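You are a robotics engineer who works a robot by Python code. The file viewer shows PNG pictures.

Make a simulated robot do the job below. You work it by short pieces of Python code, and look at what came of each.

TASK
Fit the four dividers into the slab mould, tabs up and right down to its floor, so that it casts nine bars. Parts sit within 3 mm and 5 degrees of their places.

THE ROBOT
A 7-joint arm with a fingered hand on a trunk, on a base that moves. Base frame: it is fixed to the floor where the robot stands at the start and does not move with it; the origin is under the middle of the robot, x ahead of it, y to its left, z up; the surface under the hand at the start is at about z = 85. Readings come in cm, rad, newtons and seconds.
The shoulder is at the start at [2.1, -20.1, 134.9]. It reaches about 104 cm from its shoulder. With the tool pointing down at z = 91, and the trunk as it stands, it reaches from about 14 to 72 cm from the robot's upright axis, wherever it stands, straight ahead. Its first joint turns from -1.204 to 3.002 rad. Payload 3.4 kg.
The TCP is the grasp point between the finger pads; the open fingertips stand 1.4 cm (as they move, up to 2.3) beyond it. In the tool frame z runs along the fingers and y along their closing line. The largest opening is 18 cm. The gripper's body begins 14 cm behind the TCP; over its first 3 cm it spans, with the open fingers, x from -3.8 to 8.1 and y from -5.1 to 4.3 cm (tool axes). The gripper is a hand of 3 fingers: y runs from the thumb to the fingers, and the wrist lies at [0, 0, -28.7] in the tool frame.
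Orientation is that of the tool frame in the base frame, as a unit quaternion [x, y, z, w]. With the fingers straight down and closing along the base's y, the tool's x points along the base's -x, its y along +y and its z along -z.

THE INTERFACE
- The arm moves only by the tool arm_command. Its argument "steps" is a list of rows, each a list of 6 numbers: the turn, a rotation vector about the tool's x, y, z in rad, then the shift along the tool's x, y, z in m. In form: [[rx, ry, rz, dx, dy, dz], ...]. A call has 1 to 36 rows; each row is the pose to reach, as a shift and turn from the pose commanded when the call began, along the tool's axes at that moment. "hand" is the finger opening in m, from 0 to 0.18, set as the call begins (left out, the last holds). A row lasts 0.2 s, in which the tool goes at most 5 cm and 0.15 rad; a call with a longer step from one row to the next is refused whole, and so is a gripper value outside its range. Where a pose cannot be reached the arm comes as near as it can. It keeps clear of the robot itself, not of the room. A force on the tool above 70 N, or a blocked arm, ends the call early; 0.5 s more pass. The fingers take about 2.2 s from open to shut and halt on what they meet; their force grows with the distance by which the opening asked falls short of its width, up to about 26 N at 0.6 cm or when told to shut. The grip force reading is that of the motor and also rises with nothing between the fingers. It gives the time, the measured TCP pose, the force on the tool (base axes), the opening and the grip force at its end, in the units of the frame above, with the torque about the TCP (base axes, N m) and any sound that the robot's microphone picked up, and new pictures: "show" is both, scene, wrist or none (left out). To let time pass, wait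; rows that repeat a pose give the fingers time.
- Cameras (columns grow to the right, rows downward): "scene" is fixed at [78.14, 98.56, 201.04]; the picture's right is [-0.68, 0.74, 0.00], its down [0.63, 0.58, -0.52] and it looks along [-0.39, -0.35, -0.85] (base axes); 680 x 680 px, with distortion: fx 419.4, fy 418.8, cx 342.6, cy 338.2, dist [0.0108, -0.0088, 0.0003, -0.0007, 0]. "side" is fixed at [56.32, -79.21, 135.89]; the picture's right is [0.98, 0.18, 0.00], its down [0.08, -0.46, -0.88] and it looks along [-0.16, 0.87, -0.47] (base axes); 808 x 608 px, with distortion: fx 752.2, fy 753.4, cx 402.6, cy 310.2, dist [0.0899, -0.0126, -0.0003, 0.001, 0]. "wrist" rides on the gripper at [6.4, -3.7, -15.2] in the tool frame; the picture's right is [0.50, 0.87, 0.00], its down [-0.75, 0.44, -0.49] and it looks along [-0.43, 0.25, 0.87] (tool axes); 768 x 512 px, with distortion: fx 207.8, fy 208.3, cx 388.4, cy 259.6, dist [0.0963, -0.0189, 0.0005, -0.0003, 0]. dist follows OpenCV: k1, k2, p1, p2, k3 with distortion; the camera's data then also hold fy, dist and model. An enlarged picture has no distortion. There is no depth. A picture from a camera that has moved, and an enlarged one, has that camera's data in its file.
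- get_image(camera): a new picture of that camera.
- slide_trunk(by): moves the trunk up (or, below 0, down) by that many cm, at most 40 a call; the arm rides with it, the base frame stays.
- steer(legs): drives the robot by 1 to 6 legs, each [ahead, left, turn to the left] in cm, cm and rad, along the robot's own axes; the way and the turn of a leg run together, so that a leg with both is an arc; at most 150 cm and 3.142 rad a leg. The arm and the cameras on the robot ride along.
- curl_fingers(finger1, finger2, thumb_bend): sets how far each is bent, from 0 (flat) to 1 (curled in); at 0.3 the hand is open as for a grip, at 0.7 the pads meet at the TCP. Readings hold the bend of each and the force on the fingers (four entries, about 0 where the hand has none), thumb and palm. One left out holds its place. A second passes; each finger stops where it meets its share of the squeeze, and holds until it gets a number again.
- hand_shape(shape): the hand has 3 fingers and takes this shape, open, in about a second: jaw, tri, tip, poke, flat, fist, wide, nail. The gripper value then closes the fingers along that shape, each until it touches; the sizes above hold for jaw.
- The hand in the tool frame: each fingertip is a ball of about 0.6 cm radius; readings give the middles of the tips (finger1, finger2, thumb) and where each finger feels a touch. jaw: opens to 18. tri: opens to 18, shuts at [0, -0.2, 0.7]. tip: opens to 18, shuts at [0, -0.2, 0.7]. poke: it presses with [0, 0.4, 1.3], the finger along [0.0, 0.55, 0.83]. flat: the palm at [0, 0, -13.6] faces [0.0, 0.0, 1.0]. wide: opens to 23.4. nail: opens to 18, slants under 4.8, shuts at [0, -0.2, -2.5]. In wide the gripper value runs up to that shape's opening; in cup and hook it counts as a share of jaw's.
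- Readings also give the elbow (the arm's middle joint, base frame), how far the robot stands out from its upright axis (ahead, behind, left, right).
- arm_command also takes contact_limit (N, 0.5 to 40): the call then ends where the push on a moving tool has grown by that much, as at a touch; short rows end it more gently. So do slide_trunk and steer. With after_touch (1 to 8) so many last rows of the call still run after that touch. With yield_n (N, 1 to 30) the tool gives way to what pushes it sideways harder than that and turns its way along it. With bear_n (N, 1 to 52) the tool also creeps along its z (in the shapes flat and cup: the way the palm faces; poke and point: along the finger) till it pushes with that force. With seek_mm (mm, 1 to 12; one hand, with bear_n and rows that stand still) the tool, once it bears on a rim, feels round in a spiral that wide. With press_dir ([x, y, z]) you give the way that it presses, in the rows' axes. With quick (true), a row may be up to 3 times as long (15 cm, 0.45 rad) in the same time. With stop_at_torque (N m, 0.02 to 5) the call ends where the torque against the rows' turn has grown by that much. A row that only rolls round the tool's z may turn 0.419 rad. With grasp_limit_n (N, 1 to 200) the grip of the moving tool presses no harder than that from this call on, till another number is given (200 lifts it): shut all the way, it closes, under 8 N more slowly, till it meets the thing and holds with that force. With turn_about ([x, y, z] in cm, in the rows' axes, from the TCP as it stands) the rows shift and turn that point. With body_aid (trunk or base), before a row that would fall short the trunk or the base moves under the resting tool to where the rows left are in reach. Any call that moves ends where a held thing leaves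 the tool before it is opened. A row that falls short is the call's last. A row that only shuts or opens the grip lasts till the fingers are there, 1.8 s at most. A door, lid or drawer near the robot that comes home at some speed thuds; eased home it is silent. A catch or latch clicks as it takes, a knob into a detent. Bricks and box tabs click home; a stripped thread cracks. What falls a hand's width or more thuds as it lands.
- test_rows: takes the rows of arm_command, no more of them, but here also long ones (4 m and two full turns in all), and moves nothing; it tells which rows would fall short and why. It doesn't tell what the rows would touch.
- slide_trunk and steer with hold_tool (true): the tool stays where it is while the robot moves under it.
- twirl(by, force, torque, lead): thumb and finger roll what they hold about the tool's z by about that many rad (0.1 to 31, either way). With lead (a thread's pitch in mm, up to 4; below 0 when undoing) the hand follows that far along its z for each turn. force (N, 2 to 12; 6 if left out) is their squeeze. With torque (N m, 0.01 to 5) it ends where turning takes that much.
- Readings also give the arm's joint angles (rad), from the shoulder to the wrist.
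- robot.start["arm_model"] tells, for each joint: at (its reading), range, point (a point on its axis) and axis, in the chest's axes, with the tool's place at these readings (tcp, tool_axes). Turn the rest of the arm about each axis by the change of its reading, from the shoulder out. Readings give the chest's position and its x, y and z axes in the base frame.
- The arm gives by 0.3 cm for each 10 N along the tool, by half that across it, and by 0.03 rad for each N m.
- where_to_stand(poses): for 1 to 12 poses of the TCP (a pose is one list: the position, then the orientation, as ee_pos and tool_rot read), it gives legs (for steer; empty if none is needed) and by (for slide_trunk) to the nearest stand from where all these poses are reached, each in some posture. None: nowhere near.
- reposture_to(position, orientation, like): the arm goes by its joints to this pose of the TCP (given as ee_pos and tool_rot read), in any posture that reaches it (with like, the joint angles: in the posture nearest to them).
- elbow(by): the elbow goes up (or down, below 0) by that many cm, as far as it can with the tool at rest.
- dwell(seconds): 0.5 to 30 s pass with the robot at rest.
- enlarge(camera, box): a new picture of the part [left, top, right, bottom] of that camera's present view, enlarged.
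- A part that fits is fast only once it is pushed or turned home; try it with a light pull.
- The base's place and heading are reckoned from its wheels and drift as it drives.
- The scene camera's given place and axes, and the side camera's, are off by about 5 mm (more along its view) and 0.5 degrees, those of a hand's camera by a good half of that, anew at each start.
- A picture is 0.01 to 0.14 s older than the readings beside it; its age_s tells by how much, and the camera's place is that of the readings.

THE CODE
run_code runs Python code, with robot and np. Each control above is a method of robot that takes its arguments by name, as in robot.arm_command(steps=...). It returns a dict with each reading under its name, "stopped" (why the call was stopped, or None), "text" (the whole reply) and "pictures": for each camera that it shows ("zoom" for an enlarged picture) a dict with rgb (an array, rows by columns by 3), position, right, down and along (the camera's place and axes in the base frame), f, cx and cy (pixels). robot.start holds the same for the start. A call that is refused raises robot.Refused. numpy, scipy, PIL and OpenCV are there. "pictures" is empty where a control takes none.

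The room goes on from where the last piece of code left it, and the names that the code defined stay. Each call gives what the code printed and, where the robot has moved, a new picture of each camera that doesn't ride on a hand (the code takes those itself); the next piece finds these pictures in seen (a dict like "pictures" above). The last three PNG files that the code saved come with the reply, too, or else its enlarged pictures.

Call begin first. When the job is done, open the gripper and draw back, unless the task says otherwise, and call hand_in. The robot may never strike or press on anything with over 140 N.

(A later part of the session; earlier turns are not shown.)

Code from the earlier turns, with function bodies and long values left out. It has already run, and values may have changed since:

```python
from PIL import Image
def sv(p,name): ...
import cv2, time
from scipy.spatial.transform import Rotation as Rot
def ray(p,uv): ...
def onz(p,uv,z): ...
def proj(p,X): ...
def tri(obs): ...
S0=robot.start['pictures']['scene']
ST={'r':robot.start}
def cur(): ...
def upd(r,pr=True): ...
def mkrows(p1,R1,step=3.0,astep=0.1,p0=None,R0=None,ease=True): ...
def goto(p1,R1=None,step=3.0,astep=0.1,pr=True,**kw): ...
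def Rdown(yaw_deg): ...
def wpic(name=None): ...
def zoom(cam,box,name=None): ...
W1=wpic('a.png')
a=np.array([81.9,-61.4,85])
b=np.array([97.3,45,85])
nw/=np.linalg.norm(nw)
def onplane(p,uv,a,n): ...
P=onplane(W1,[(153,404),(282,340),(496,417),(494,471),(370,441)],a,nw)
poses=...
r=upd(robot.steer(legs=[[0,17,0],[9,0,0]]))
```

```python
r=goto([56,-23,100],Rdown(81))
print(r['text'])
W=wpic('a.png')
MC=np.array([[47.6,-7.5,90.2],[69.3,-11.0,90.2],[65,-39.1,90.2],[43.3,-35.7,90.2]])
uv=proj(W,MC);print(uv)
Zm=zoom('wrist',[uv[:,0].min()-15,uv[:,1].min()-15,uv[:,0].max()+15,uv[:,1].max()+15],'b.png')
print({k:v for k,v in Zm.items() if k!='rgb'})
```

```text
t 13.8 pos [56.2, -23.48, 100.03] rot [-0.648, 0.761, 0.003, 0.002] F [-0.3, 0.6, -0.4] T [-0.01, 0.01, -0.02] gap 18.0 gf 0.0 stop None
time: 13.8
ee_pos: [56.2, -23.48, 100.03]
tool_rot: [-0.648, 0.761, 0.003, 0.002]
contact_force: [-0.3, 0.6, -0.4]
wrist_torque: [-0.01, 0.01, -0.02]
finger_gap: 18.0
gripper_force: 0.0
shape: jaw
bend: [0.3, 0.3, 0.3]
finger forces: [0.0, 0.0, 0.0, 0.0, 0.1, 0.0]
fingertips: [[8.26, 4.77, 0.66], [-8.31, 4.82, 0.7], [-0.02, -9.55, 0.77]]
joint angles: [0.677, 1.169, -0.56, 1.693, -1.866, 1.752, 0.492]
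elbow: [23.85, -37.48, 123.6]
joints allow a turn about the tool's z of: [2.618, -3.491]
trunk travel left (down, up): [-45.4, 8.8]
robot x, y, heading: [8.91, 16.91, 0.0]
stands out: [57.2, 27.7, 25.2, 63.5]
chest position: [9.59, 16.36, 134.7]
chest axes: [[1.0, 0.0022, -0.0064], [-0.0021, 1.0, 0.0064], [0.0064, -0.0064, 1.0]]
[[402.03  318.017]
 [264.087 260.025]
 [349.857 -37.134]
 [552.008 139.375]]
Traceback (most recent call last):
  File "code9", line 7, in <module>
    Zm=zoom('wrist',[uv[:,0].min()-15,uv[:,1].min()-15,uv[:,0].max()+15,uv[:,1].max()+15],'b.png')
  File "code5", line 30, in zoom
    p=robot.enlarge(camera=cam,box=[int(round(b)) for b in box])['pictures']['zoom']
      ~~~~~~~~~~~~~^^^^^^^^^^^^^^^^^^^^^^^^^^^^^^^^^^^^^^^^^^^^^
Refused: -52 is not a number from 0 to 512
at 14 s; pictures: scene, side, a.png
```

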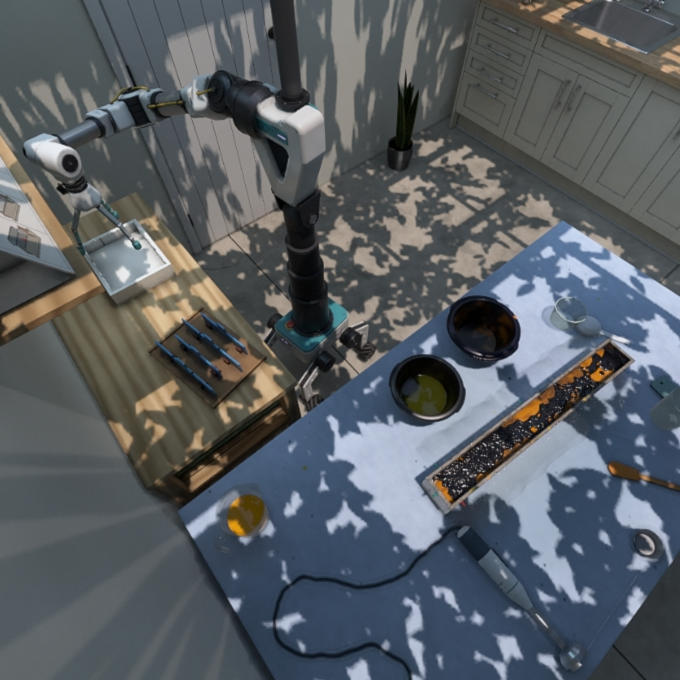

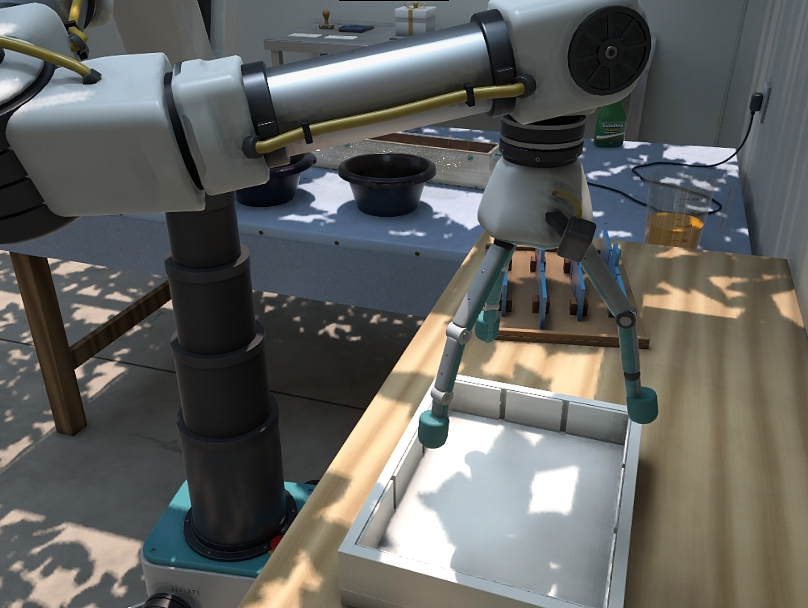

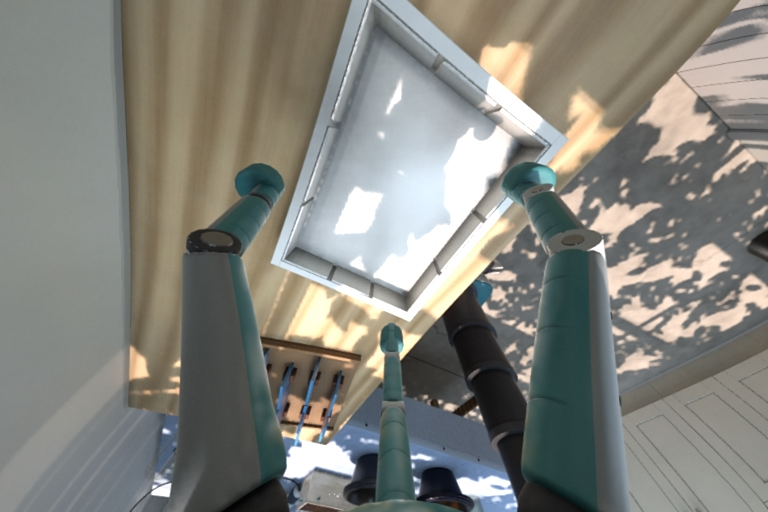

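```python
for i in range(4):
    r=upd(robot.dwell(seconds=0.7)); print(r['robot x, y, heading'],r['chest position'],r['chest axes'],r['joint angles'])
def zoomat(cam,p,X,w,name=None):
    H,Wd={'wrist':(512,768),'side':(608,808),'scene':(680,680)}[cam]
    u,v=proj(p,X)[0]; h=w*H/Wd
    l=np.clip(u-w/2,0,Wd-w);t=np.clip(v-h/2,0,H-h)
    return zoom(cam,[l,t,l+w,t+h],name)
W=wpic()
print({k:v for k,v in W.items() if k!='rgb'})
Za=zoom('wrist',[260,200,452,328],'a.png')
Zb=zoom('wrist',[340,0,580,160],'b.png')
Zc=zoom('wrist',[270,100,398,215],'c.png')
print({k:v for k,v in Za.items() if k!='rgb'})
```

```text
t 14.5 pos [56.25, -23.35, 100.08] rot [-0.648, 0.762, 0.003, 0.002] F [-0.4, -0.6, -0.2] T [0.01, 0.01, -0.01] gap 18.0 gf 0.0 stop None
[8.91, 16.95, 0.0] [9.73, 16.41, 134.79] [[1.0, 0.0022, -0.0064], [-0.0022, 1.0, 0.006], [0.0064, -0.006, 1.0]] [0.679, 1.169, -0.562, 1.695, -1.866, 1.754, 0.494]
t 15.2 pos [56.25, -23.36, 100.08] rot [-0.648, 0.762, 0.003, 0.002] F [0.5, -0.1, -0.2] T [0.01, -0.03, -0.01] gap 18.0 gf 0.0 stop None
[8.91, 16.95, 0.0] [9.73, 16.43, 134.79] [[1.0, 0.0022, -0.0064], [-0.0022, 1.0, 0.0058], [0.0064, -0.0058, 1.0]] [0.679, 1.169, -0.56, 1.695, -1.866, 1.752, 0.492]
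t 15.9 pos [56.24, -23.37, 100.07] rot [-0.648, 0.762, 0.003, 0.002] F [-0.5, -0.2, -0.7] T [0.0, 0.01, -0.01] gap 18.0 gf 0.0 stop None
[8.91, 16.94, 0.0] [9.72, 16.43, 134.79] [[1.0, 0.0022, -0.0064], [-0.0022, 1.0, 0.0058], [0.0064, -0.0058, 1.0]] [0.679, 1.169, -0.56, 1.695, -1.866, 1.752, 0.492]
t 16.6 pos [56.24, -23.38, 100.07] rot [-0.648, 0.762, 0.003, 0.002] F [-0.4, -0.7, 0.3] T [0.02, 0.0, 0.02] gap 18.0 gf 0.0 stop None
[8.91, 16.95, 0.0] [9.72, 16.42, 134.79] [[1.0, 0.0022, -0.0064], [-0.0022, 1.0, 0.0058], [0.0064, -0.0058, 1.0]] [0.679, 1.169, -0.56, 1.695, -1.866, 1.752, 0.492]
{'position': array([ 58.8 , -30.28, 115.18]), 'right': array([-0.934, -0.356, -0.   ]), 'down': array([-0.309,  0.811,  0.497]), 'along': array([-0.177,  0.465, -0.868]), 'f': 207.8, 'cx': 388.4, 'cy': 259.6, 'fy': 208.3, 'dist': array([ 0.096, -0.019,  0.001, -0.   ,  0.   ]), 'model': 'radial', 'age_s': 0.025}
{'position': array([ 58.8 , -30.28, 115.18]), 'right': array([-0.934, -0.356, -0.   ]), 'down': array([-0.309,  0.811,  0.497]), 'along': array([-0.177,  0.465, -0.868]), 'f': 842.1, 'cx': 508.1, 'cy': 238.7, 'age_s': 0.025}
at 17 s; pictures: scene, side, a.png, b.png, c.png
```

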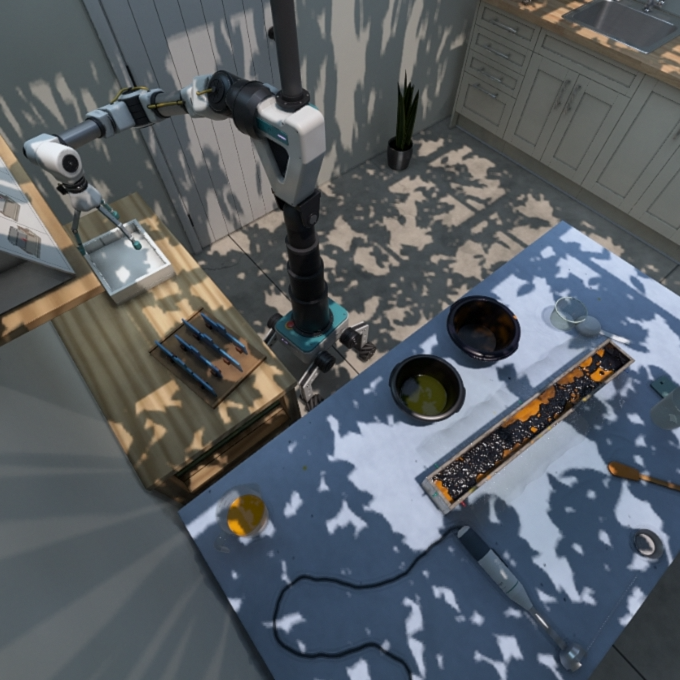

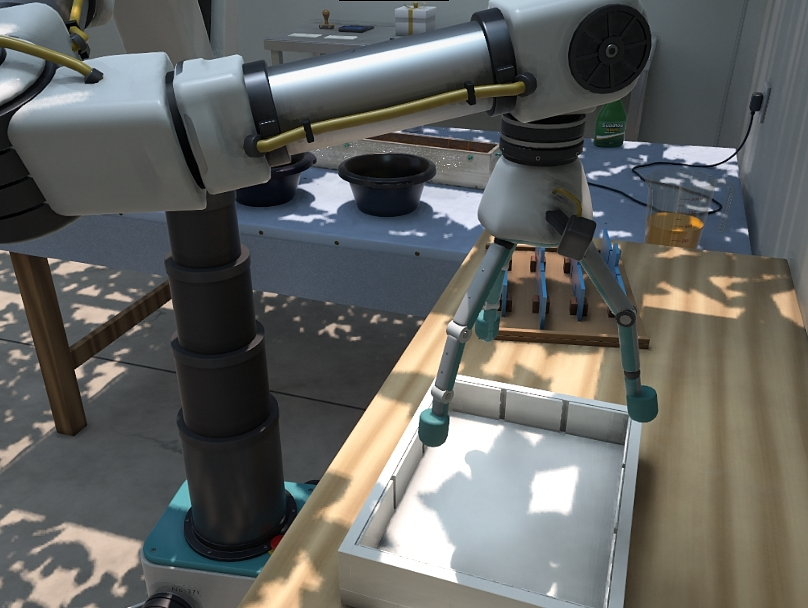

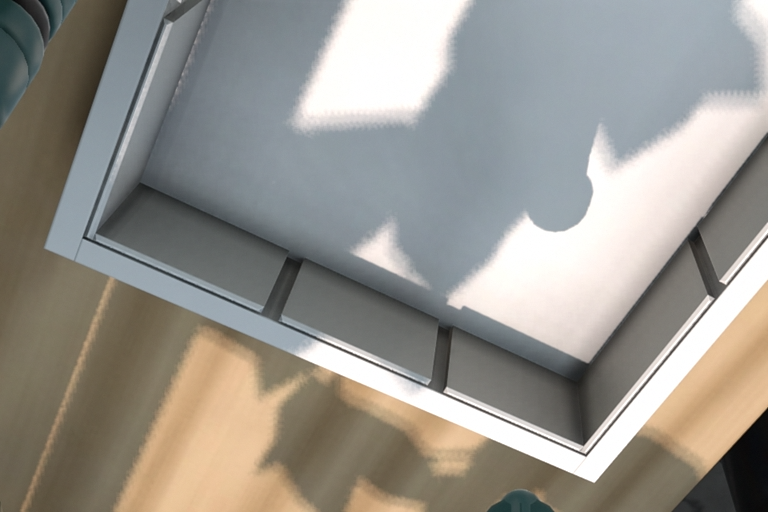

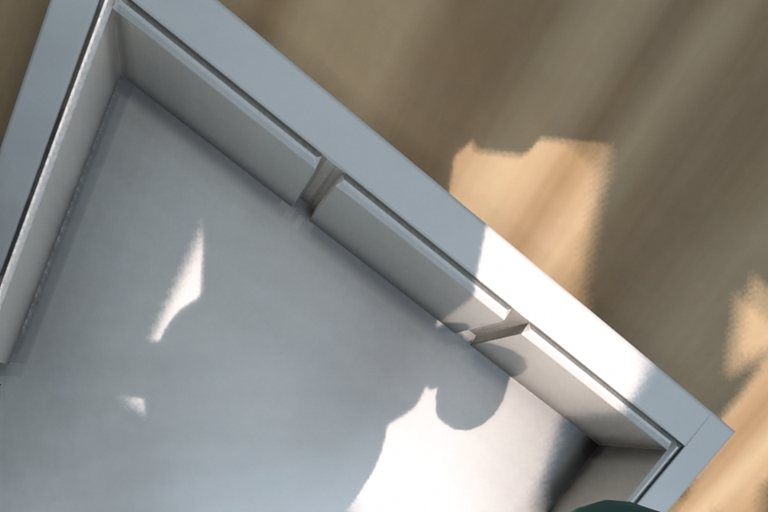

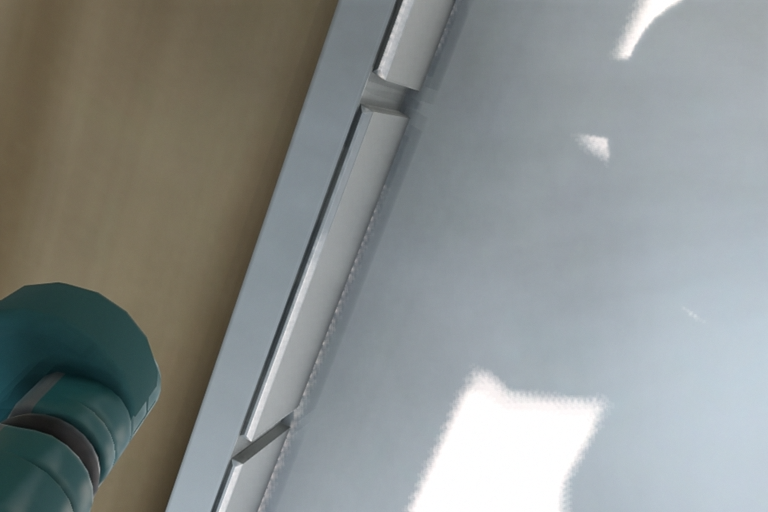

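```python
print(onz(Za,[(45,249),(594,483)],90.2), onz(Zb,[(734,431)],90.2))
MC=np.array([[46.9,-7.6,90.2],[68.6,-11.0,90.2],[64.2,-38.9,90.2],[42.5,-35.5,90.2]])
def settle(p1,R1,tol=0.05,n=3,pr=True,**kw):
    for i in range(n):
        p,R=cur()
        if np.linalg.norm(p-np.array(p1))<tol and (R.inv()*R1).magnitude()<0.003: break
        goto(p1,R1,pr=False,**kw)
        if ST['r']['stopped']: break
        upd(robot.dwell(seconds=0.5),False)
    upd(ST['r'],pr)
VIEWS=[]
def grab(pts,w=128):
    Wp=wpic(); p,R=cur(); tiles=[]
    for X in pts:
        u,v=proj(Wp,X)[0]
        c=(np.array(X)-Wp['position'])@Wp['along']
        tiles.append(zoomat('wrist',Wp,X,w) if (c>0 and 0<u<768 and 0<v<512) else None)
    return dict(W=Wp,p=p,R=R,tiles=tiles,r=ST['r'])
t0=time.time()
for yaw in (81,126,171,36,-9):
    R1=Rdown(yaw); off=R1.apply([3.5,-2,0])
    goto(np.array([55.6,-23.3,102])+off,R1,pr=False); upd(robot.dwell(seconds=1))
    VIEWS.append(grab(MC))
print(time.time()-t0)
def crop(p,X,h=100):
    if p is None: return np.zeros((2*h,2*h,3),np.uint8),(0,0)
    u,v=np.round(proj(p,X)[0]).astype(int)
    im=cv2.copyMakeBorder(np.asarray(p['rgb']).astype(np.uint8),400,400,400,400,cv2.BORDER_CONSTANT)
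    return im[v+400-h:v+400+h,u+400-h:u+400+h].copy(),(u-h,v-h)
rows=[]
for V in VIEWS:
    cs=[crop(t,X) for t,X in zip(V['tiles'],MC)]; V['off']=[c[1] for c in cs]
    rows.append(np.hstack([c[0] for c in cs]))
Image.fromarray(np.vstack(rows)).save('a.png')
```

```text
[[ 68.464 -10.833  90.2  ]
 [ 46.304  -7.357  90.2  ]] [[ 41.966 -36.116  90.2  ]]
t 19.2 pos [56.77, -27.39, 101.73] rot [-0.649, 0.761, -0.001, 0.001] F [-0.9, 0.5, -0.2] T [0.0, -0.02, -0.02] gap 18.0 gf 0.0 stop None
t 22.3 pos [59.42, -24.75, 102.07] rot [0.892, -0.452, 0.0, 0.0] F [0.0, -0.3, -0.5] T [0.02, -0.02, -0.01] gap 18.0 gf 0.1 stop None
t 25.5 pos [59.32, -22.12, 102.01] rot [0.997, -0.078, -0.001, 0.0] F [0.3, 0.0, 0.1] T [0.01, -0.01, 0.0] gap 18.0 gf 0.1 stop None
t 31.8 pos [53.86, -26.93, 101.98] rot [-0.309, 0.951, 0.001, 0.0] F [0.2, -0.2, -0.3] T [-0.01, 0.01, -0.01] gap 18.0 gf 0.1 stop None
t 35.0 pos [51.96, -24.76, 101.91] rot [0.078, 0.997, -0.001, 0.001] F [0.0, 0.6, 0.6] T [-0.01, -0.03, -0.01] gap 18.0 gf 0.1 stop None
37.9020414352417
at 35 s; pictures: scene, side, a.png
```

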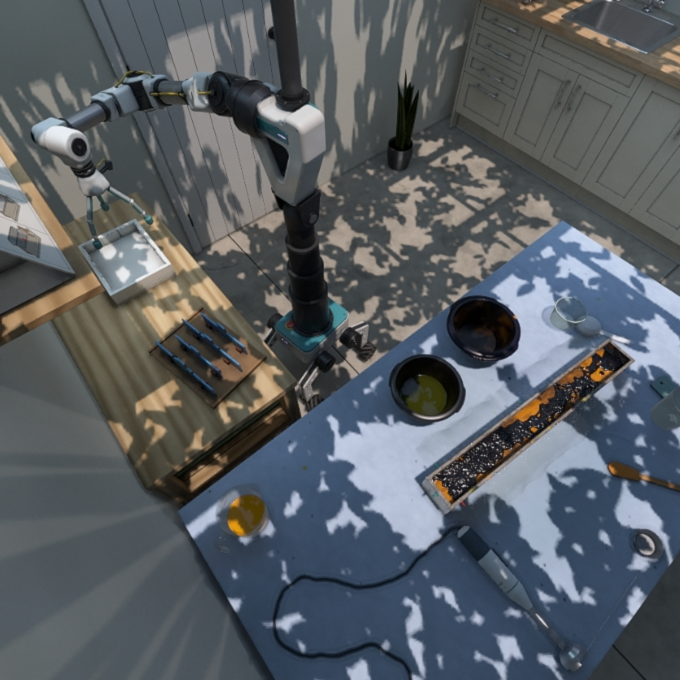

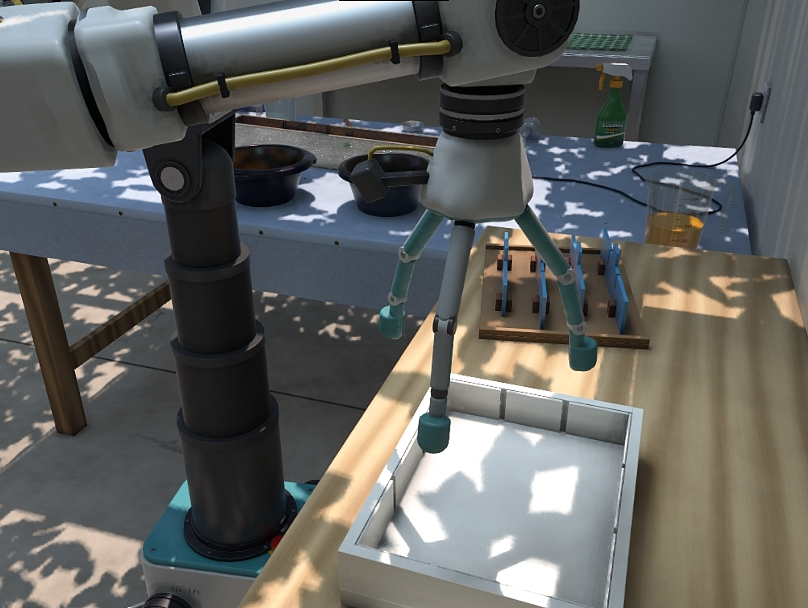

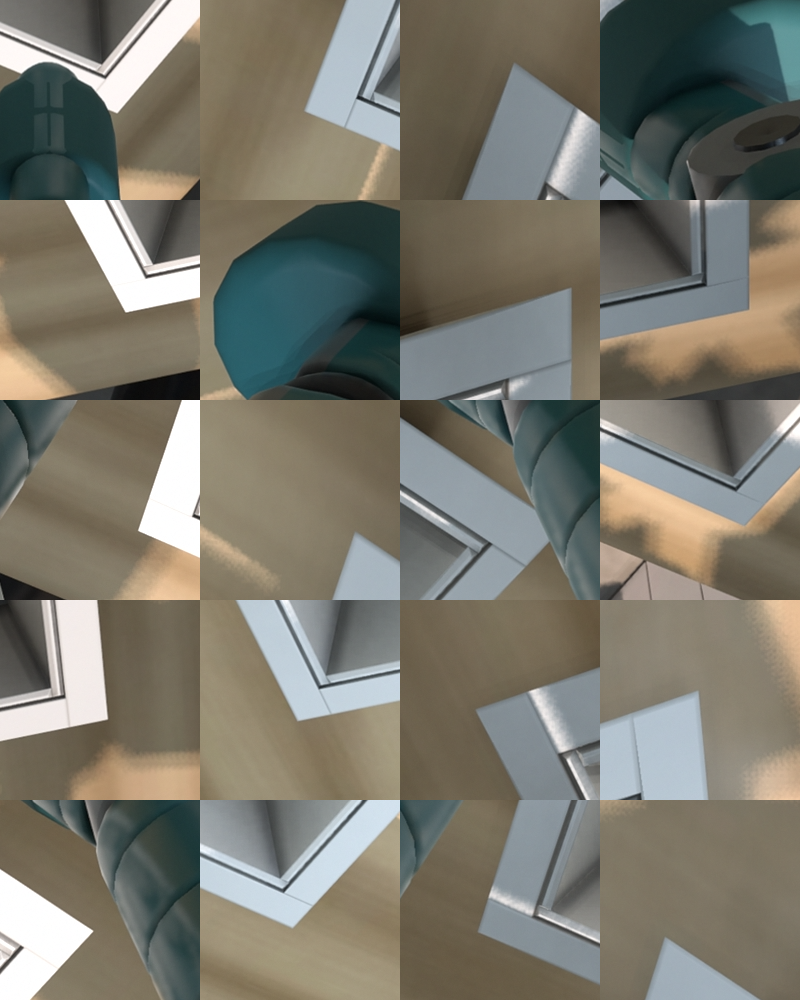

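```python
picks=[[(117,113),(305,112),(514,63),None],[(127,312),None,(571,288),(749,309)],[(138,530),(356,532),None,(746,525)],[(107,719),(299,721),(476,710),(698,690)],[(94,931),(293,928),(478,932),(666,937)]]
OBS=[]
def addobs(V,row,pk):
    for j,q in enumerate(pk):
        if q is None: continue
        OBS.append((V['tiles'][j],j,np.array([q[0]-200*j+V['off'][j][0],q[1]-200*row+V['off'][j][1]],float)))
for i,(V,pk) in enumerate(zip(VIEWS,picks)): addobs(V,i,pk)
from scipy.optimize import least_squares
def corr(p,h):
    R=np.array([p['right'],p['down'],p['along']]); q=dict(p)
    U,_,Vt=np.linalg.svd(R);R=U@Vt
    q['position']=np.array(p['position'])+h[3:6]@R
    R2=Rot.from_rotvec(h[:3]).as_matrix().T@R
    q['right'],q['down'],q['along']=R2
    return q
def mcorn(m):
    cx,cy,z,a,Wd,L=m; c,s=np.cos(a),np.sin(a)
    return np.array([[cx+c*x*Wd/2-s*y*L/2,cy+s*x*Wd/2+c*y*L/2,z] for x,y in [(-1,1),(1,1),(1,-1),(-1,-1)]])
def fit():
    def res(x):
        C=mcorn(x[6:]); out=[]
        for p,j,uv in OBS: out+=list((proj(corr(p,x[:6]),C[j])[0]-uv)*1250/p['f']/3)
        return np.r_[out,x[:3]/0.006,x[3:6]/0.3]
    s=least_squares(res,np.r_[np.zeros(6),55.6,-23.3,90.2,-0.15,22,28.5])
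    print('x',s.x,'yaw',np.degrees(s.x[9])); print('sd',np.sqrt(np.diag(np.linalg.inv(s.jac.T@s.jac)))); print(np.round(s.fun[:-6]*3,1))
    return s.x[:6],s.x[6:]
HE,M=fit(); MC=mcorn(M); print(MC)
V2=[]
for R1,pp in [(Rot.from_euler('y',-22,degrees=True)*Rdown(20),[52,-24,104]),(Rot.from_euler('x',-22,degrees=True)*Rdown(81),[55,-22,101]),(Rot.from_euler('x',22,degrees=True)*Rdown(81),[55,-30,101])]:
    goto(pp,R1,pr=False); upd(robot.dwell(seconds=1))
    V2.append(grab(MC))
rows=[]
for V in V2:
    cs=[crop(t and corr(t,HE),X) for t,X in zip(V['tiles'],MC)]; V['off']=[c[1] for c in cs]
    rows.append(np.hstack([c[0] for c in cs]))
Image.fromarray(np.vstack(rows)).save('a.png')
```

```text
x [ -0.     -0.002   0.001  -0.344  -0.207  -0.155  55.844 -23.882  91.437
  -0.152  21.447  27.711] yaw -8.732375527537645
sd [0.003 0.003 0.005 0.098 0.287 0.295 0.018 0.023 0.714 0.006 0.531 0.687]
[-1.6 -0.8 -1.1 -0.6 -0.3  4.3 -0.1  3.4 -0.1  1.1  1.   0.9  0.8  0.7
  0.4 -1.1 -0.9  0.8 -1.5 -3.1 -2.8 -3.  -2.8 -5.  -1.9 -3.2  2.8  0.8
  2.7  0.5  2.8  1.7  1.6  1.8]
[[ 47.348  -8.559  91.437]
 [ 68.547 -11.815  91.437]
 [ 64.34  -39.205  91.437]
 [ 43.141 -35.949  91.437]]
t 37.9 pos [51.92, -24.14, 104.33] rot [-0.167, 0.967, -0.035, 0.187] F [0.4, 0.8, 0.5] T [0.03, 0.0, -0.01] gap 18.0 gf 0.2 stop None
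t 42.1 pos [55.15, -21.71, 100.92] rot [-0.638, 0.746, -0.146, -0.121] F [0.1, 0.1, -0.1] T [0.02, 0.01, 0.02] gap 18.0 gf 0.1 stop None
t 45.3 pos [54.97, -29.89, 100.86] rot [-0.639, 0.746, 0.144, 0.123] F [-0.2, 0.4, -0.4] T [0.0, 0.07, 0.01] gap 18.0 gf 0.1 stop None
at 45 s; pictures: scene, side, a.png
```

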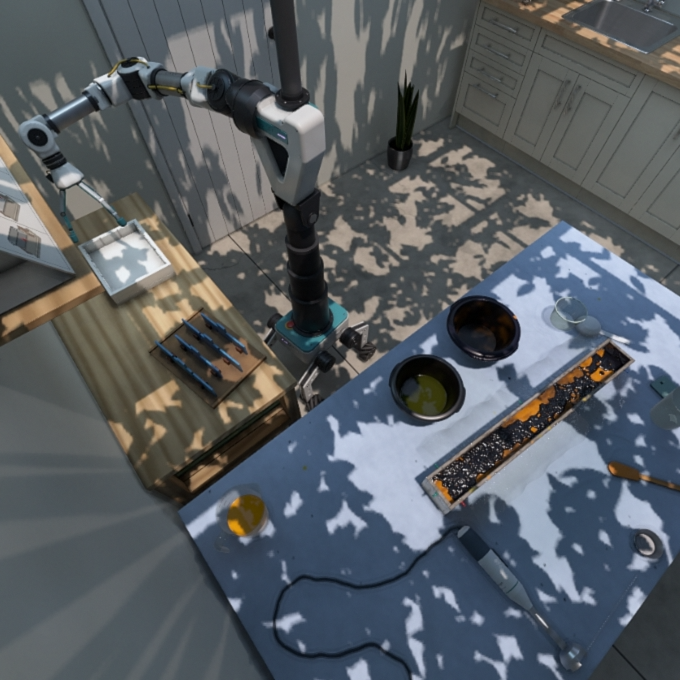

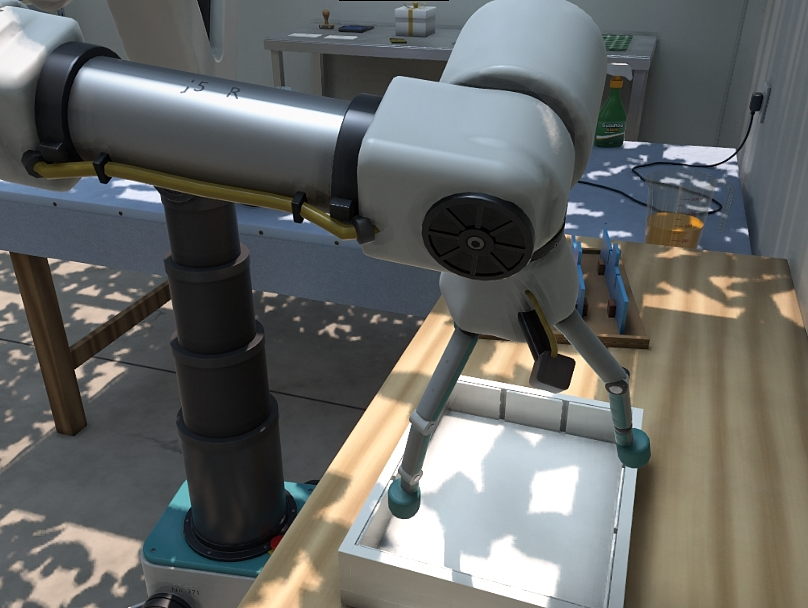

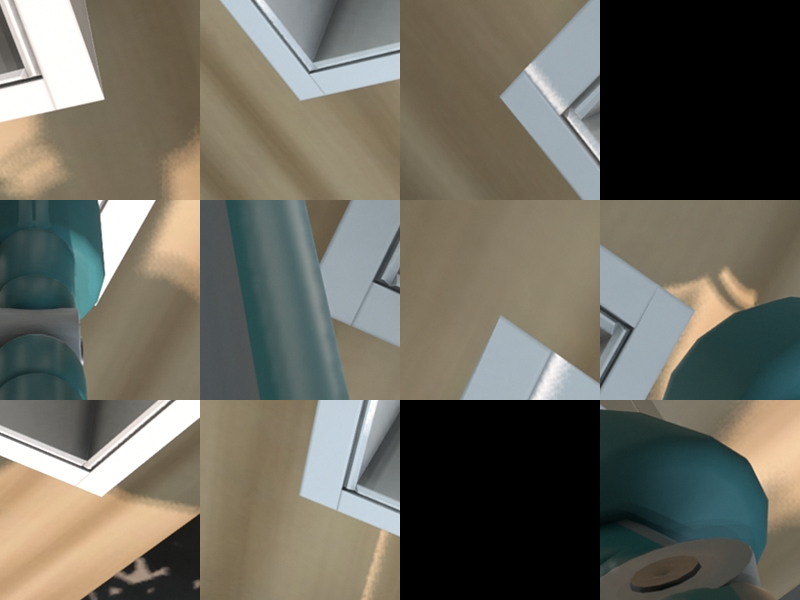

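```python
pk2=[[(104,99),(301,100),(499,97),None],[None,None,(500,316),(694,312)],[(102,497),(299,495),None,None]]
for i,(V,pk) in enumerate(zip(V2,pk2)): addobs(V,i,pk)
HE,M=fit(); MC=mcorn(M); print(MC)
goto([55,-24,103],Rdown(85),pr=False)
goto([58,19,102],Rdown(93),pr=False); r=upd(robot.dwell(seconds=1)); print(r['text'])
W=wpic('a.png')
Zr1=zoomat('wrist',W,[60,22,90],330,'b.png')
```

```text
x [ -0.     -0.003   0.004  -0.322  -0.391  -0.23   55.849 -23.897  90.956
  -0.157  21.818  28.19 ] yaw -8.974337655462872
sd [0.002 0.003 0.003 0.09  0.085 0.175 0.016 0.017 0.078 0.004 0.14  0.182]
[-1.8 -1.1 -1.4 -1.   0.5  3.9 -0.6  3.3 -0.4  1.3  0.3  0.6  0.6  0.6
  1.1 -1.3 -1.1  0.7 -2.2 -3.1 -3.4 -2.9 -3.1 -5.4 -2.  -2.5  1.8  0.9
  2.1  0.4  2.1  1.6  1.7  1.7  1.6  0.1  0.7 -0.2  1.4  0.1 -1.4  0.1
  1.2 -1.3  0.3  0.6  1.2  2.1]
[[ 47.272  -8.273  90.956]
 [ 68.823 -11.677  90.956]
 [ 64.426 -39.521  90.956]
 [ 42.874 -36.118  90.956]]
t 51.3 pos [57.8, 18.56, 102.08] rot [0.727, -0.687, -0.002, 0.0] F [-0.2, -0.2, 0.1] T [0.04, 0.02, -0.02] gap 18.0 gf 0.1 stop None
time: 51.3
ee_pos: [57.8, 18.56, 102.08]
tool_rot: [0.727, -0.687, -0.002, 0.0]
contact_force: [-0.2, -0.2, 0.1]
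mean force: [0.33, 0.13, -0.08]
wrist_torque: [0.04, 0.02, -0.02]
finger_gap: 18.0
gripper_force: 0.1
shape: jaw
bend: [0.3, 0.3, 0.3]
finger forces: [0.0, 0.2, 0.0, 0.0, 0.1, 0.1]
fingertips: [[8.26, 4.77, 0.66], [-8.31, 4.82, 0.7], [-0.02, -9.55, 0.77]]
joint angles: [1.299, 0.398, -1.299, 1.618, -1.82, 1.74, 1.112]
elbow: [46.97, -14.81, 125.86]
trunk travel left (down, up): [-45.4, 8.8]
robot x, y, heading: [8.91, 16.95, 0.0]
stands out: [59.7, 27.6, 25.2, 40.1]
chest position: [9.71, 16.75, 134.97]
chest axes: [[1.0, 0.0022, -0.0073], [-0.0022, 1.0, 0.003], [0.0073, -0.0029, 1.0]]
at 51 s; pictures: scene, side, a.png, b.png
```

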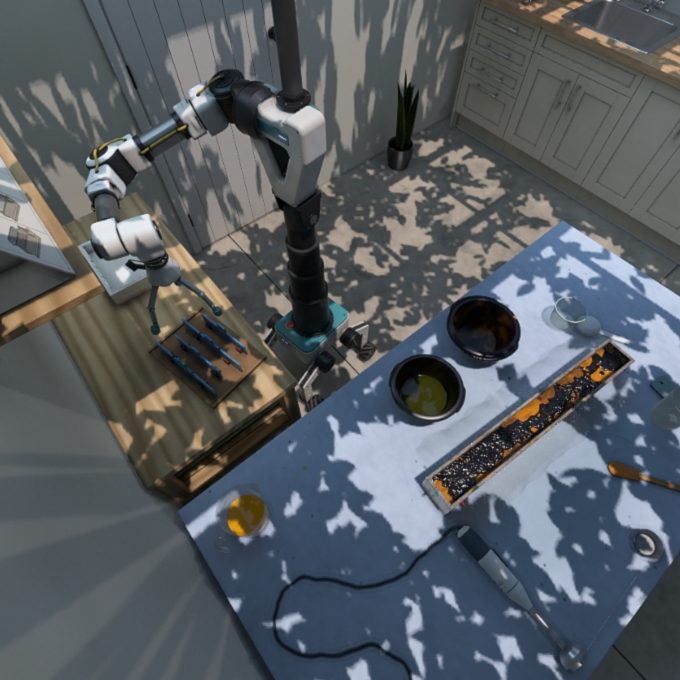

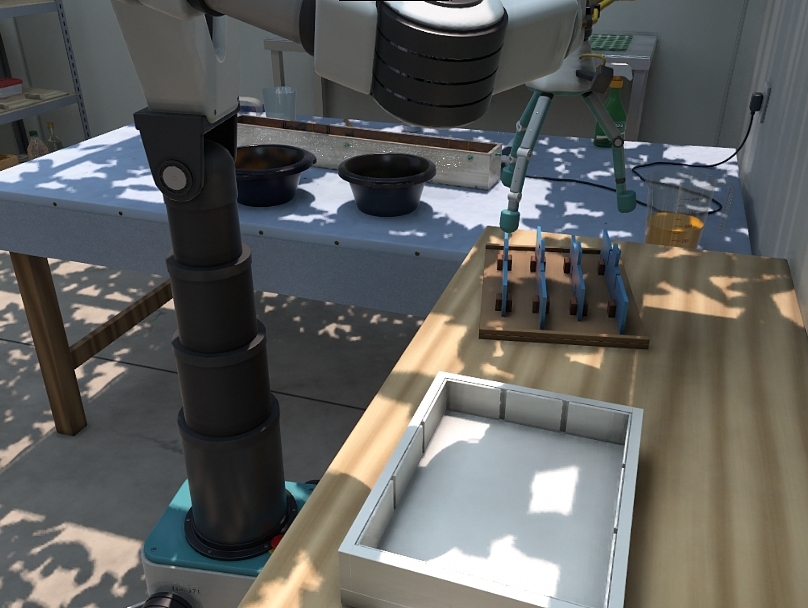

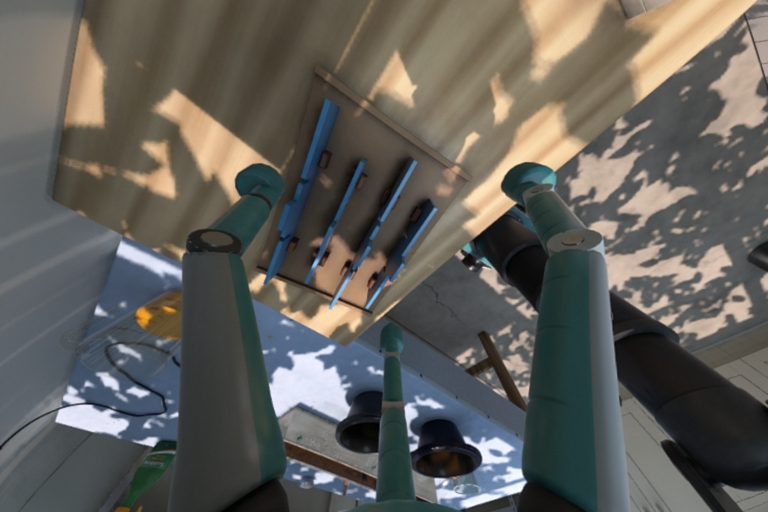

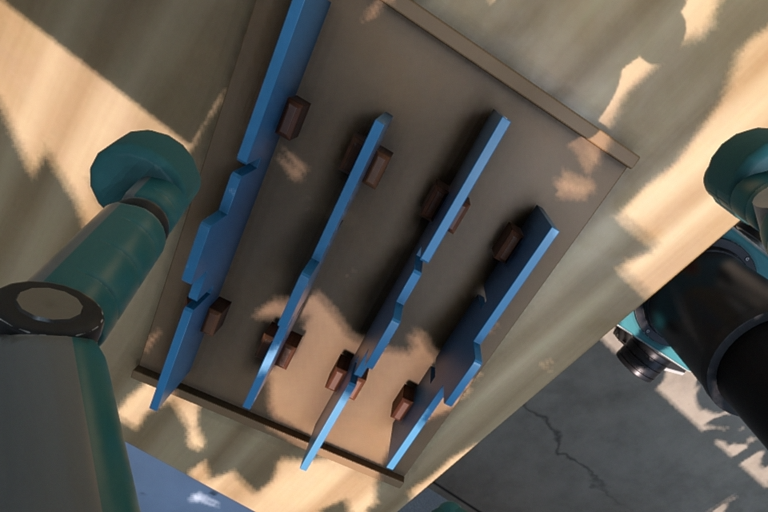

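```python
ZrA=zoom('wrist',[340,145,480,238],'a.png'); ZrB=zoom('wrist',[290,225,430,318],'b.png')
ZrC=zoom('wrist',[255,85,395,178]); ZrD=zoom('wrist',[245,175,405,290])
goto([48,24,100],Rdown(25),pr=False); r=upd(robot.dwell(seconds=1))
W=wpic()
Zr2=zoomat('wrist',W,[59,23,90],280,'c.png')
```

```text
t 55.3 pos [47.97, 24.18, 99.86] rot [-0.217, 0.976, 0.0, 0.0] F [-0.5, 0.6, 0.1] T [-0.01, -0.02, 0.01] gap 18.0 gf 0.1 stop None
at 55 s; pictures: scene, side, a.png, b.png, c.png
```

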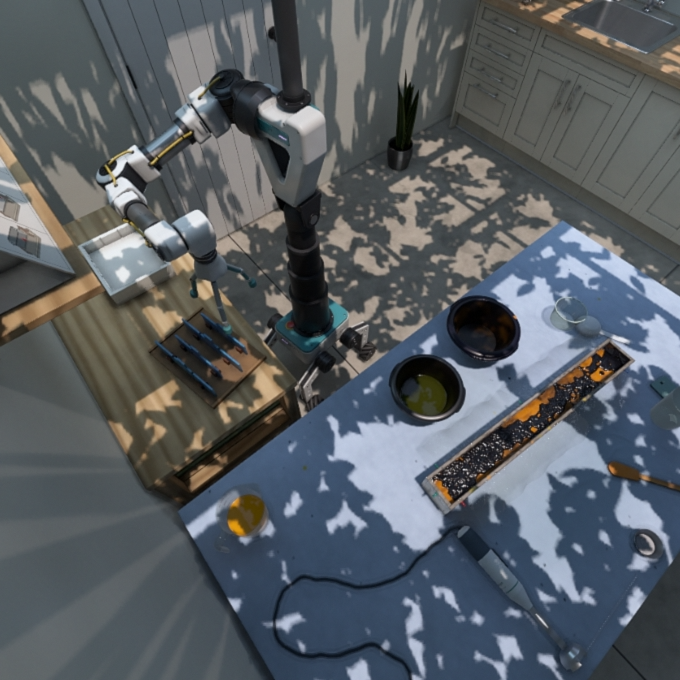

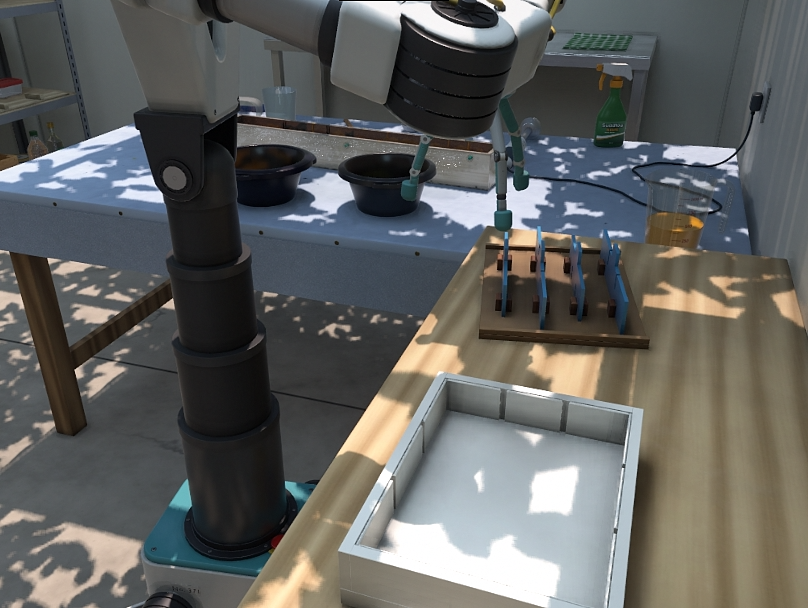

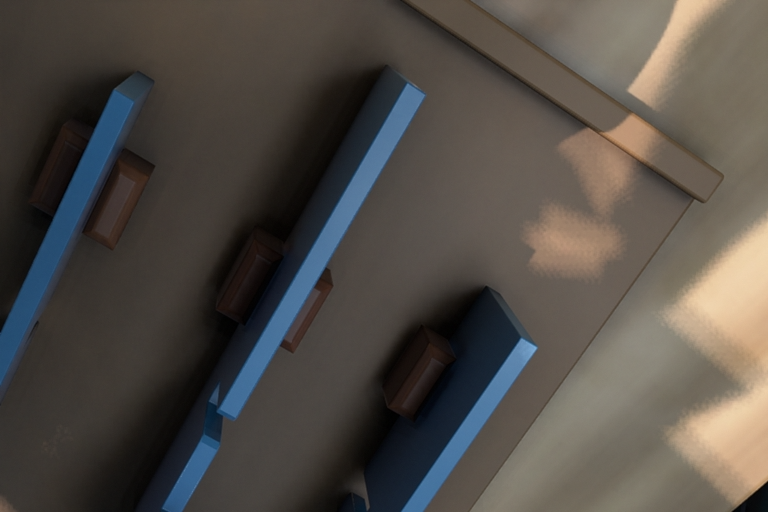

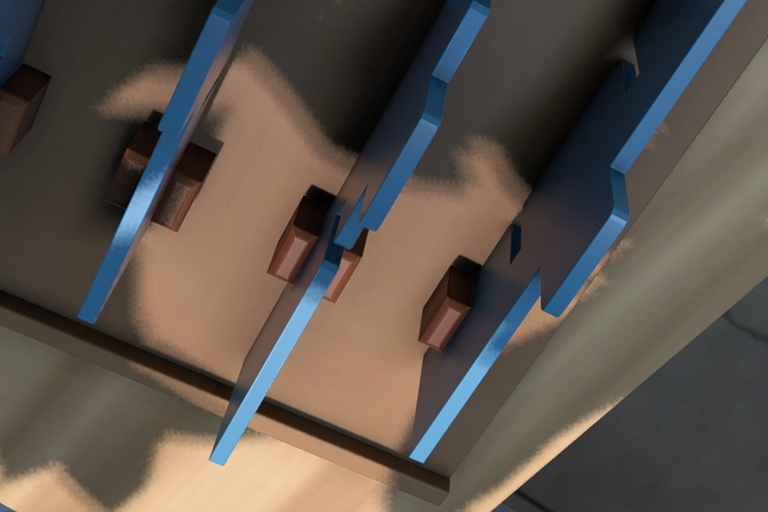

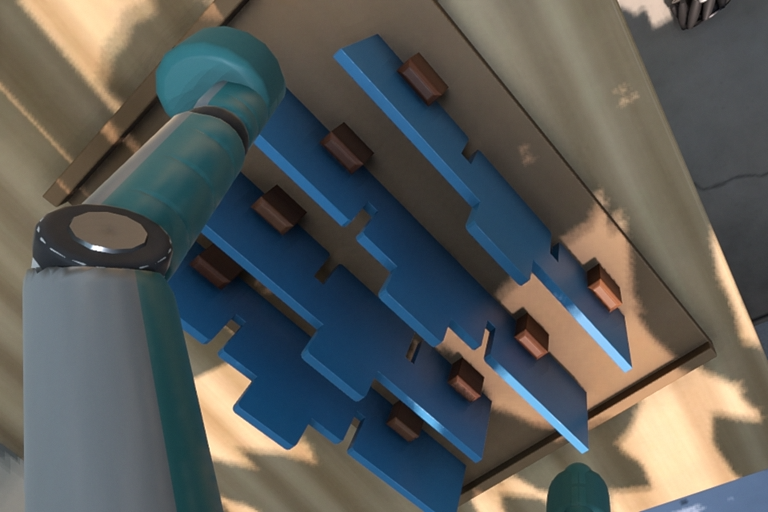

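```python
cA,cB,cC,cD,c2=[corr(p,HE) for p in (ZrA,ZrB,ZrC,ZrD,Zr2)]
for n,o in [('d1 near',[(cA,(529,343)),(c2,(338,53))]),('d1 far',[(cB,(416,461)),(c2,(628,370))]),('d2 far',[(cB,(217,463)),(c2,(584,451))]),('d3 far',[(cB,(86,321)),(c2,(478,461))]),('d1 tab far',[(cB,(550,313)),(c2,(521,283))]),('d2 tab far',[(cB,(371,227)),(c2,(437,346))]),('d3 tab far',[(cB,(169,133)),(c2,(360,401))])]:
    print(n,tri(o))
def ortho(tiles,o,ex,ey,nx,ny,res):
    xs,ys=np.meshgrid(np.arange(nx)*res,np.arange(ny)*res)
    X=np.array(o)+xs.reshape(-1,1)*np.array(ex)+ys.reshape(-1,1)*np.array(ey)
    out=np.zeros((ny,nx,3),np.uint8)
    for p in tiles:
        R=np.array([p['right'],p['down'],p['along']]);c=(X-p['position'])@R.T
        u=(p['f']*c[:,0]/c[:,2]+p['cx']).reshape(ny,nx).astype(np.float32);v=(p['f']*c[:,1]/c[:,2]+p['cy']).reshape(ny,nx).astype(np.float32)
        im=np.asarray(p['rgb']).astype(np.uint8)
        m=(u>=0)&(u<im.shape[1]-1)&(v>=0)&(v<im.shape[0]-1)&(c[:,2].reshape(ny,nx)>0)
        out[m]=cv2.remap(im,u,v,cv2.INTER_CUBIC)[m]
    return out
mx=np.array([np.cos(M[3]),np.sin(M[3]),0]);my=np.array([-np.sin(M[3]),np.cos(M[3]),0]);mc=M[:3].copy()
im=ortho([corr(p,HE) for p in (Za,Zb,Zc)],mc-12*mx+15*my,mx,-my,960,1200,0.025)
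Image.fromarray(im).save('a.png')
```

```text
d1 near (array([53.155, 15.276, 91.   ]), [0.038, 0.038])
d1 far (array([52.199, 34.679, 91.063]), [0.006, 0.006])
d2 far (array([57.23 , 37.963, 91.136]), [0.022, 0.022])
d3 far (array([62.546, 35.09 , 91.177]), [0.028, 0.028])
d1 tab far (array([52.682, 26.551, 93.294]), [0.026, 0.026])
d2 tab far (array([57.766, 26.843, 93.322]), [0.063, 0.063])
d3 tab far (array([62.953, 27.126, 93.329]), [0.063, 0.063])
at 55 s; pictures: a.png
```

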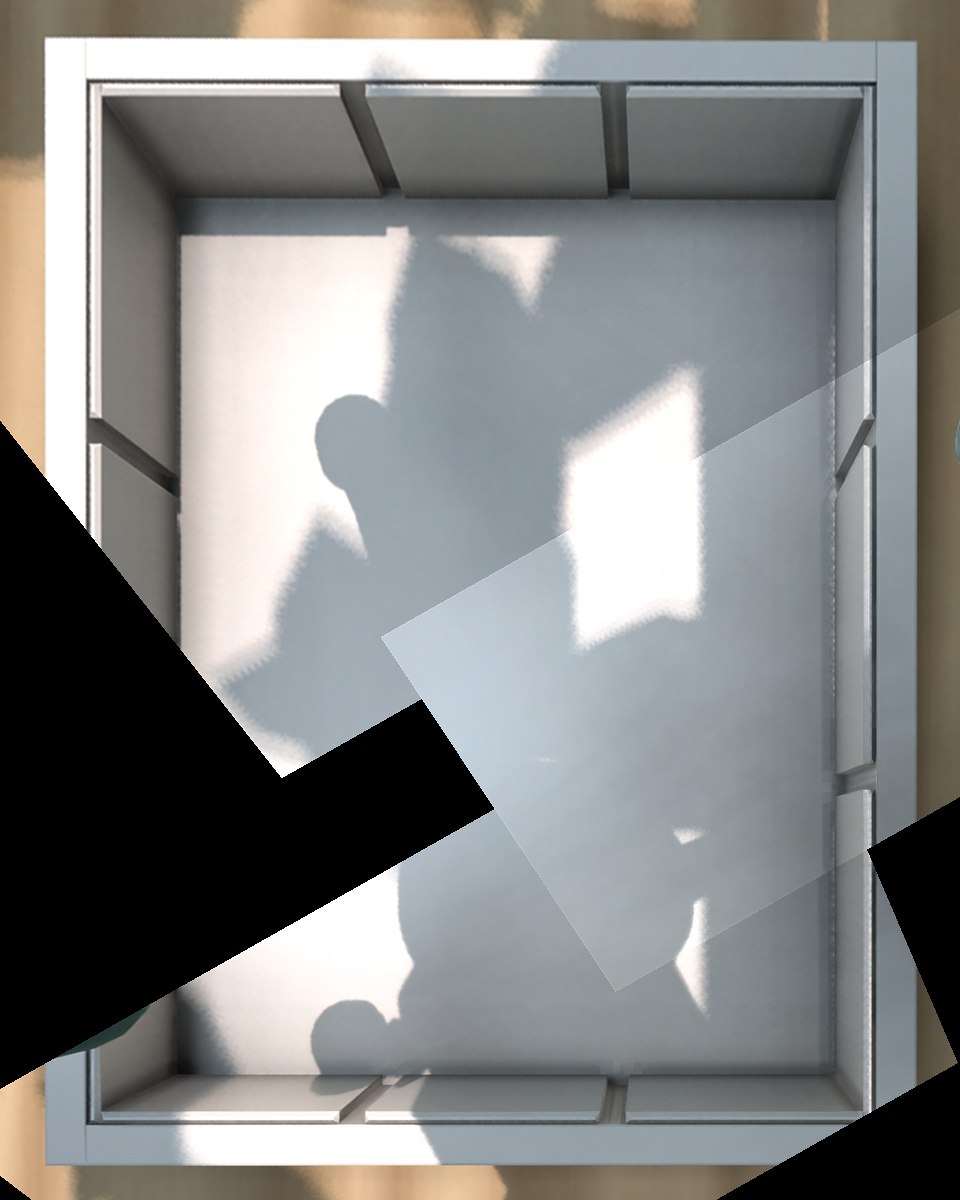

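```python
zt=91.08
E={}
E['d1']=(onz(cA,(529,343),zt)[0],onz(cB,(416,461),zt)[0])
E['d2']=(onz(cA,(416,89),zt)[0],onz(cB,(217,463),zt)[0])
E['d3']=(onz(cA,(124,95),zt)[0],onz(cB,(86,321),zt)[0])
for k,(a,b) in E.items(): print(k,(a+b)/2,np.linalg.norm(b-a),np.degrees(np.arctan2(*(b-a)[[1,0]])))
print('thick',np.linalg.norm(np.diff(onz(cA,[(407,83),(425,95)],zt),axis=0)))
a,b=E['d1'];u=(b-a)/np.linalg.norm(b-a);n=np.cross(u,[0,0,1])
im=ortho([c2],(a+b)/2-0.23*n+12*u+[0,0,3],-u,[0,0,-1],960,360,0.025)
a,b=E['d2'];u=(b-a)/np.linalg.norm(b-a);n=np.cross(u,[0,0,1])
im2=ortho([c2],(a+b)/2-0.23*n+14*u+[0,0,3],-u,[0,0,-1],960,360,0.025)
Image.fromarray(np.vstack([im,im2])).save('a.png')
Image.fromarray(np.hstack([ZrC['rgb'],ZrD['rgb']]).astype(np.uint8)).save('b.png')
r=goto([57.8,20,102],Rdown(93),hand=0.025); print(r['text'])
r=upd(robot.dwell(seconds=1));print(r['fingertips'])
W=wpic('c.png')
```

```text
d1 [52.699 24.988 91.08 ] 19.393850299184443 92.92353373192164
d2 [57.876 25.208 91.08 ] 25.594835753277394 92.94264359926635
d3 [63.048 25.466 91.08 ] 19.371537499407477 92.98847869929843
thick 0.44772808670518166
t 58.3 pos [57.74, 19.99, 102.03] rot [0.724, -0.69, -0.002, 0.003] F [0.7, 0.2, -0.6] T [0.02, -0.01, 0.04] gap 2.45 gf 0.0 stop None
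time: 58.3
ee_pos: [57.74, 19.99, 102.03]
tool_rot: [0.724, -0.69, -0.002, 0.003]
contact_force: [0.7, 0.2, -0.6]
wrist_torque: [0.02, -0.01, 0.04]
finger_gap: 2.45
gripper_force: 0.0
shape: jaw
bend: [0.65, 0.65, 0.65]
finger forces: [0.1, 0.0, 0.0, 0.0, 0.1, 0.0]
fingertips: [[1.58, 0.86, 0.71], [-1.6, 0.81, 0.71], [-0.02, -1.9, 0.67]]
joint angles: [1.379, 0.368, -1.41, 1.587, -1.752, 1.669, 1.147]
elbow: [48.0, -13.7, 128.32]
joints allow a turn about the tool's z of: [1.92, -4.014]
trunk travel left (down, up): [-45.4, 8.8]
robot x, y, heading: [8.91, 16.95, 0.0]
stands out: [59.7, 27.6, 25.2, 38.6]
chest position: [9.82, 16.86, 134.97]
chest axes: [[1.0, 0.0022, -0.0075], [-0.0022, 1.0, 0.0026], [0.0075, -0.0026, 1.0]]
t 59.3 pos [57.73, 19.99, 102.03] rot [0.724, -0.69, -0.001, 0.003] F [0.4, 0.6, -0.4] T [0.01, 0.02, -0.01] gap 2.45 gf 0.1 stop None
[[1.58, 0.86, 0.71], [-1.6, 0.81, 0.71], [-0.02, -1.9, 0.67]]
at 59 s; pictures: scene, side, a.png, b.png, c.png
```

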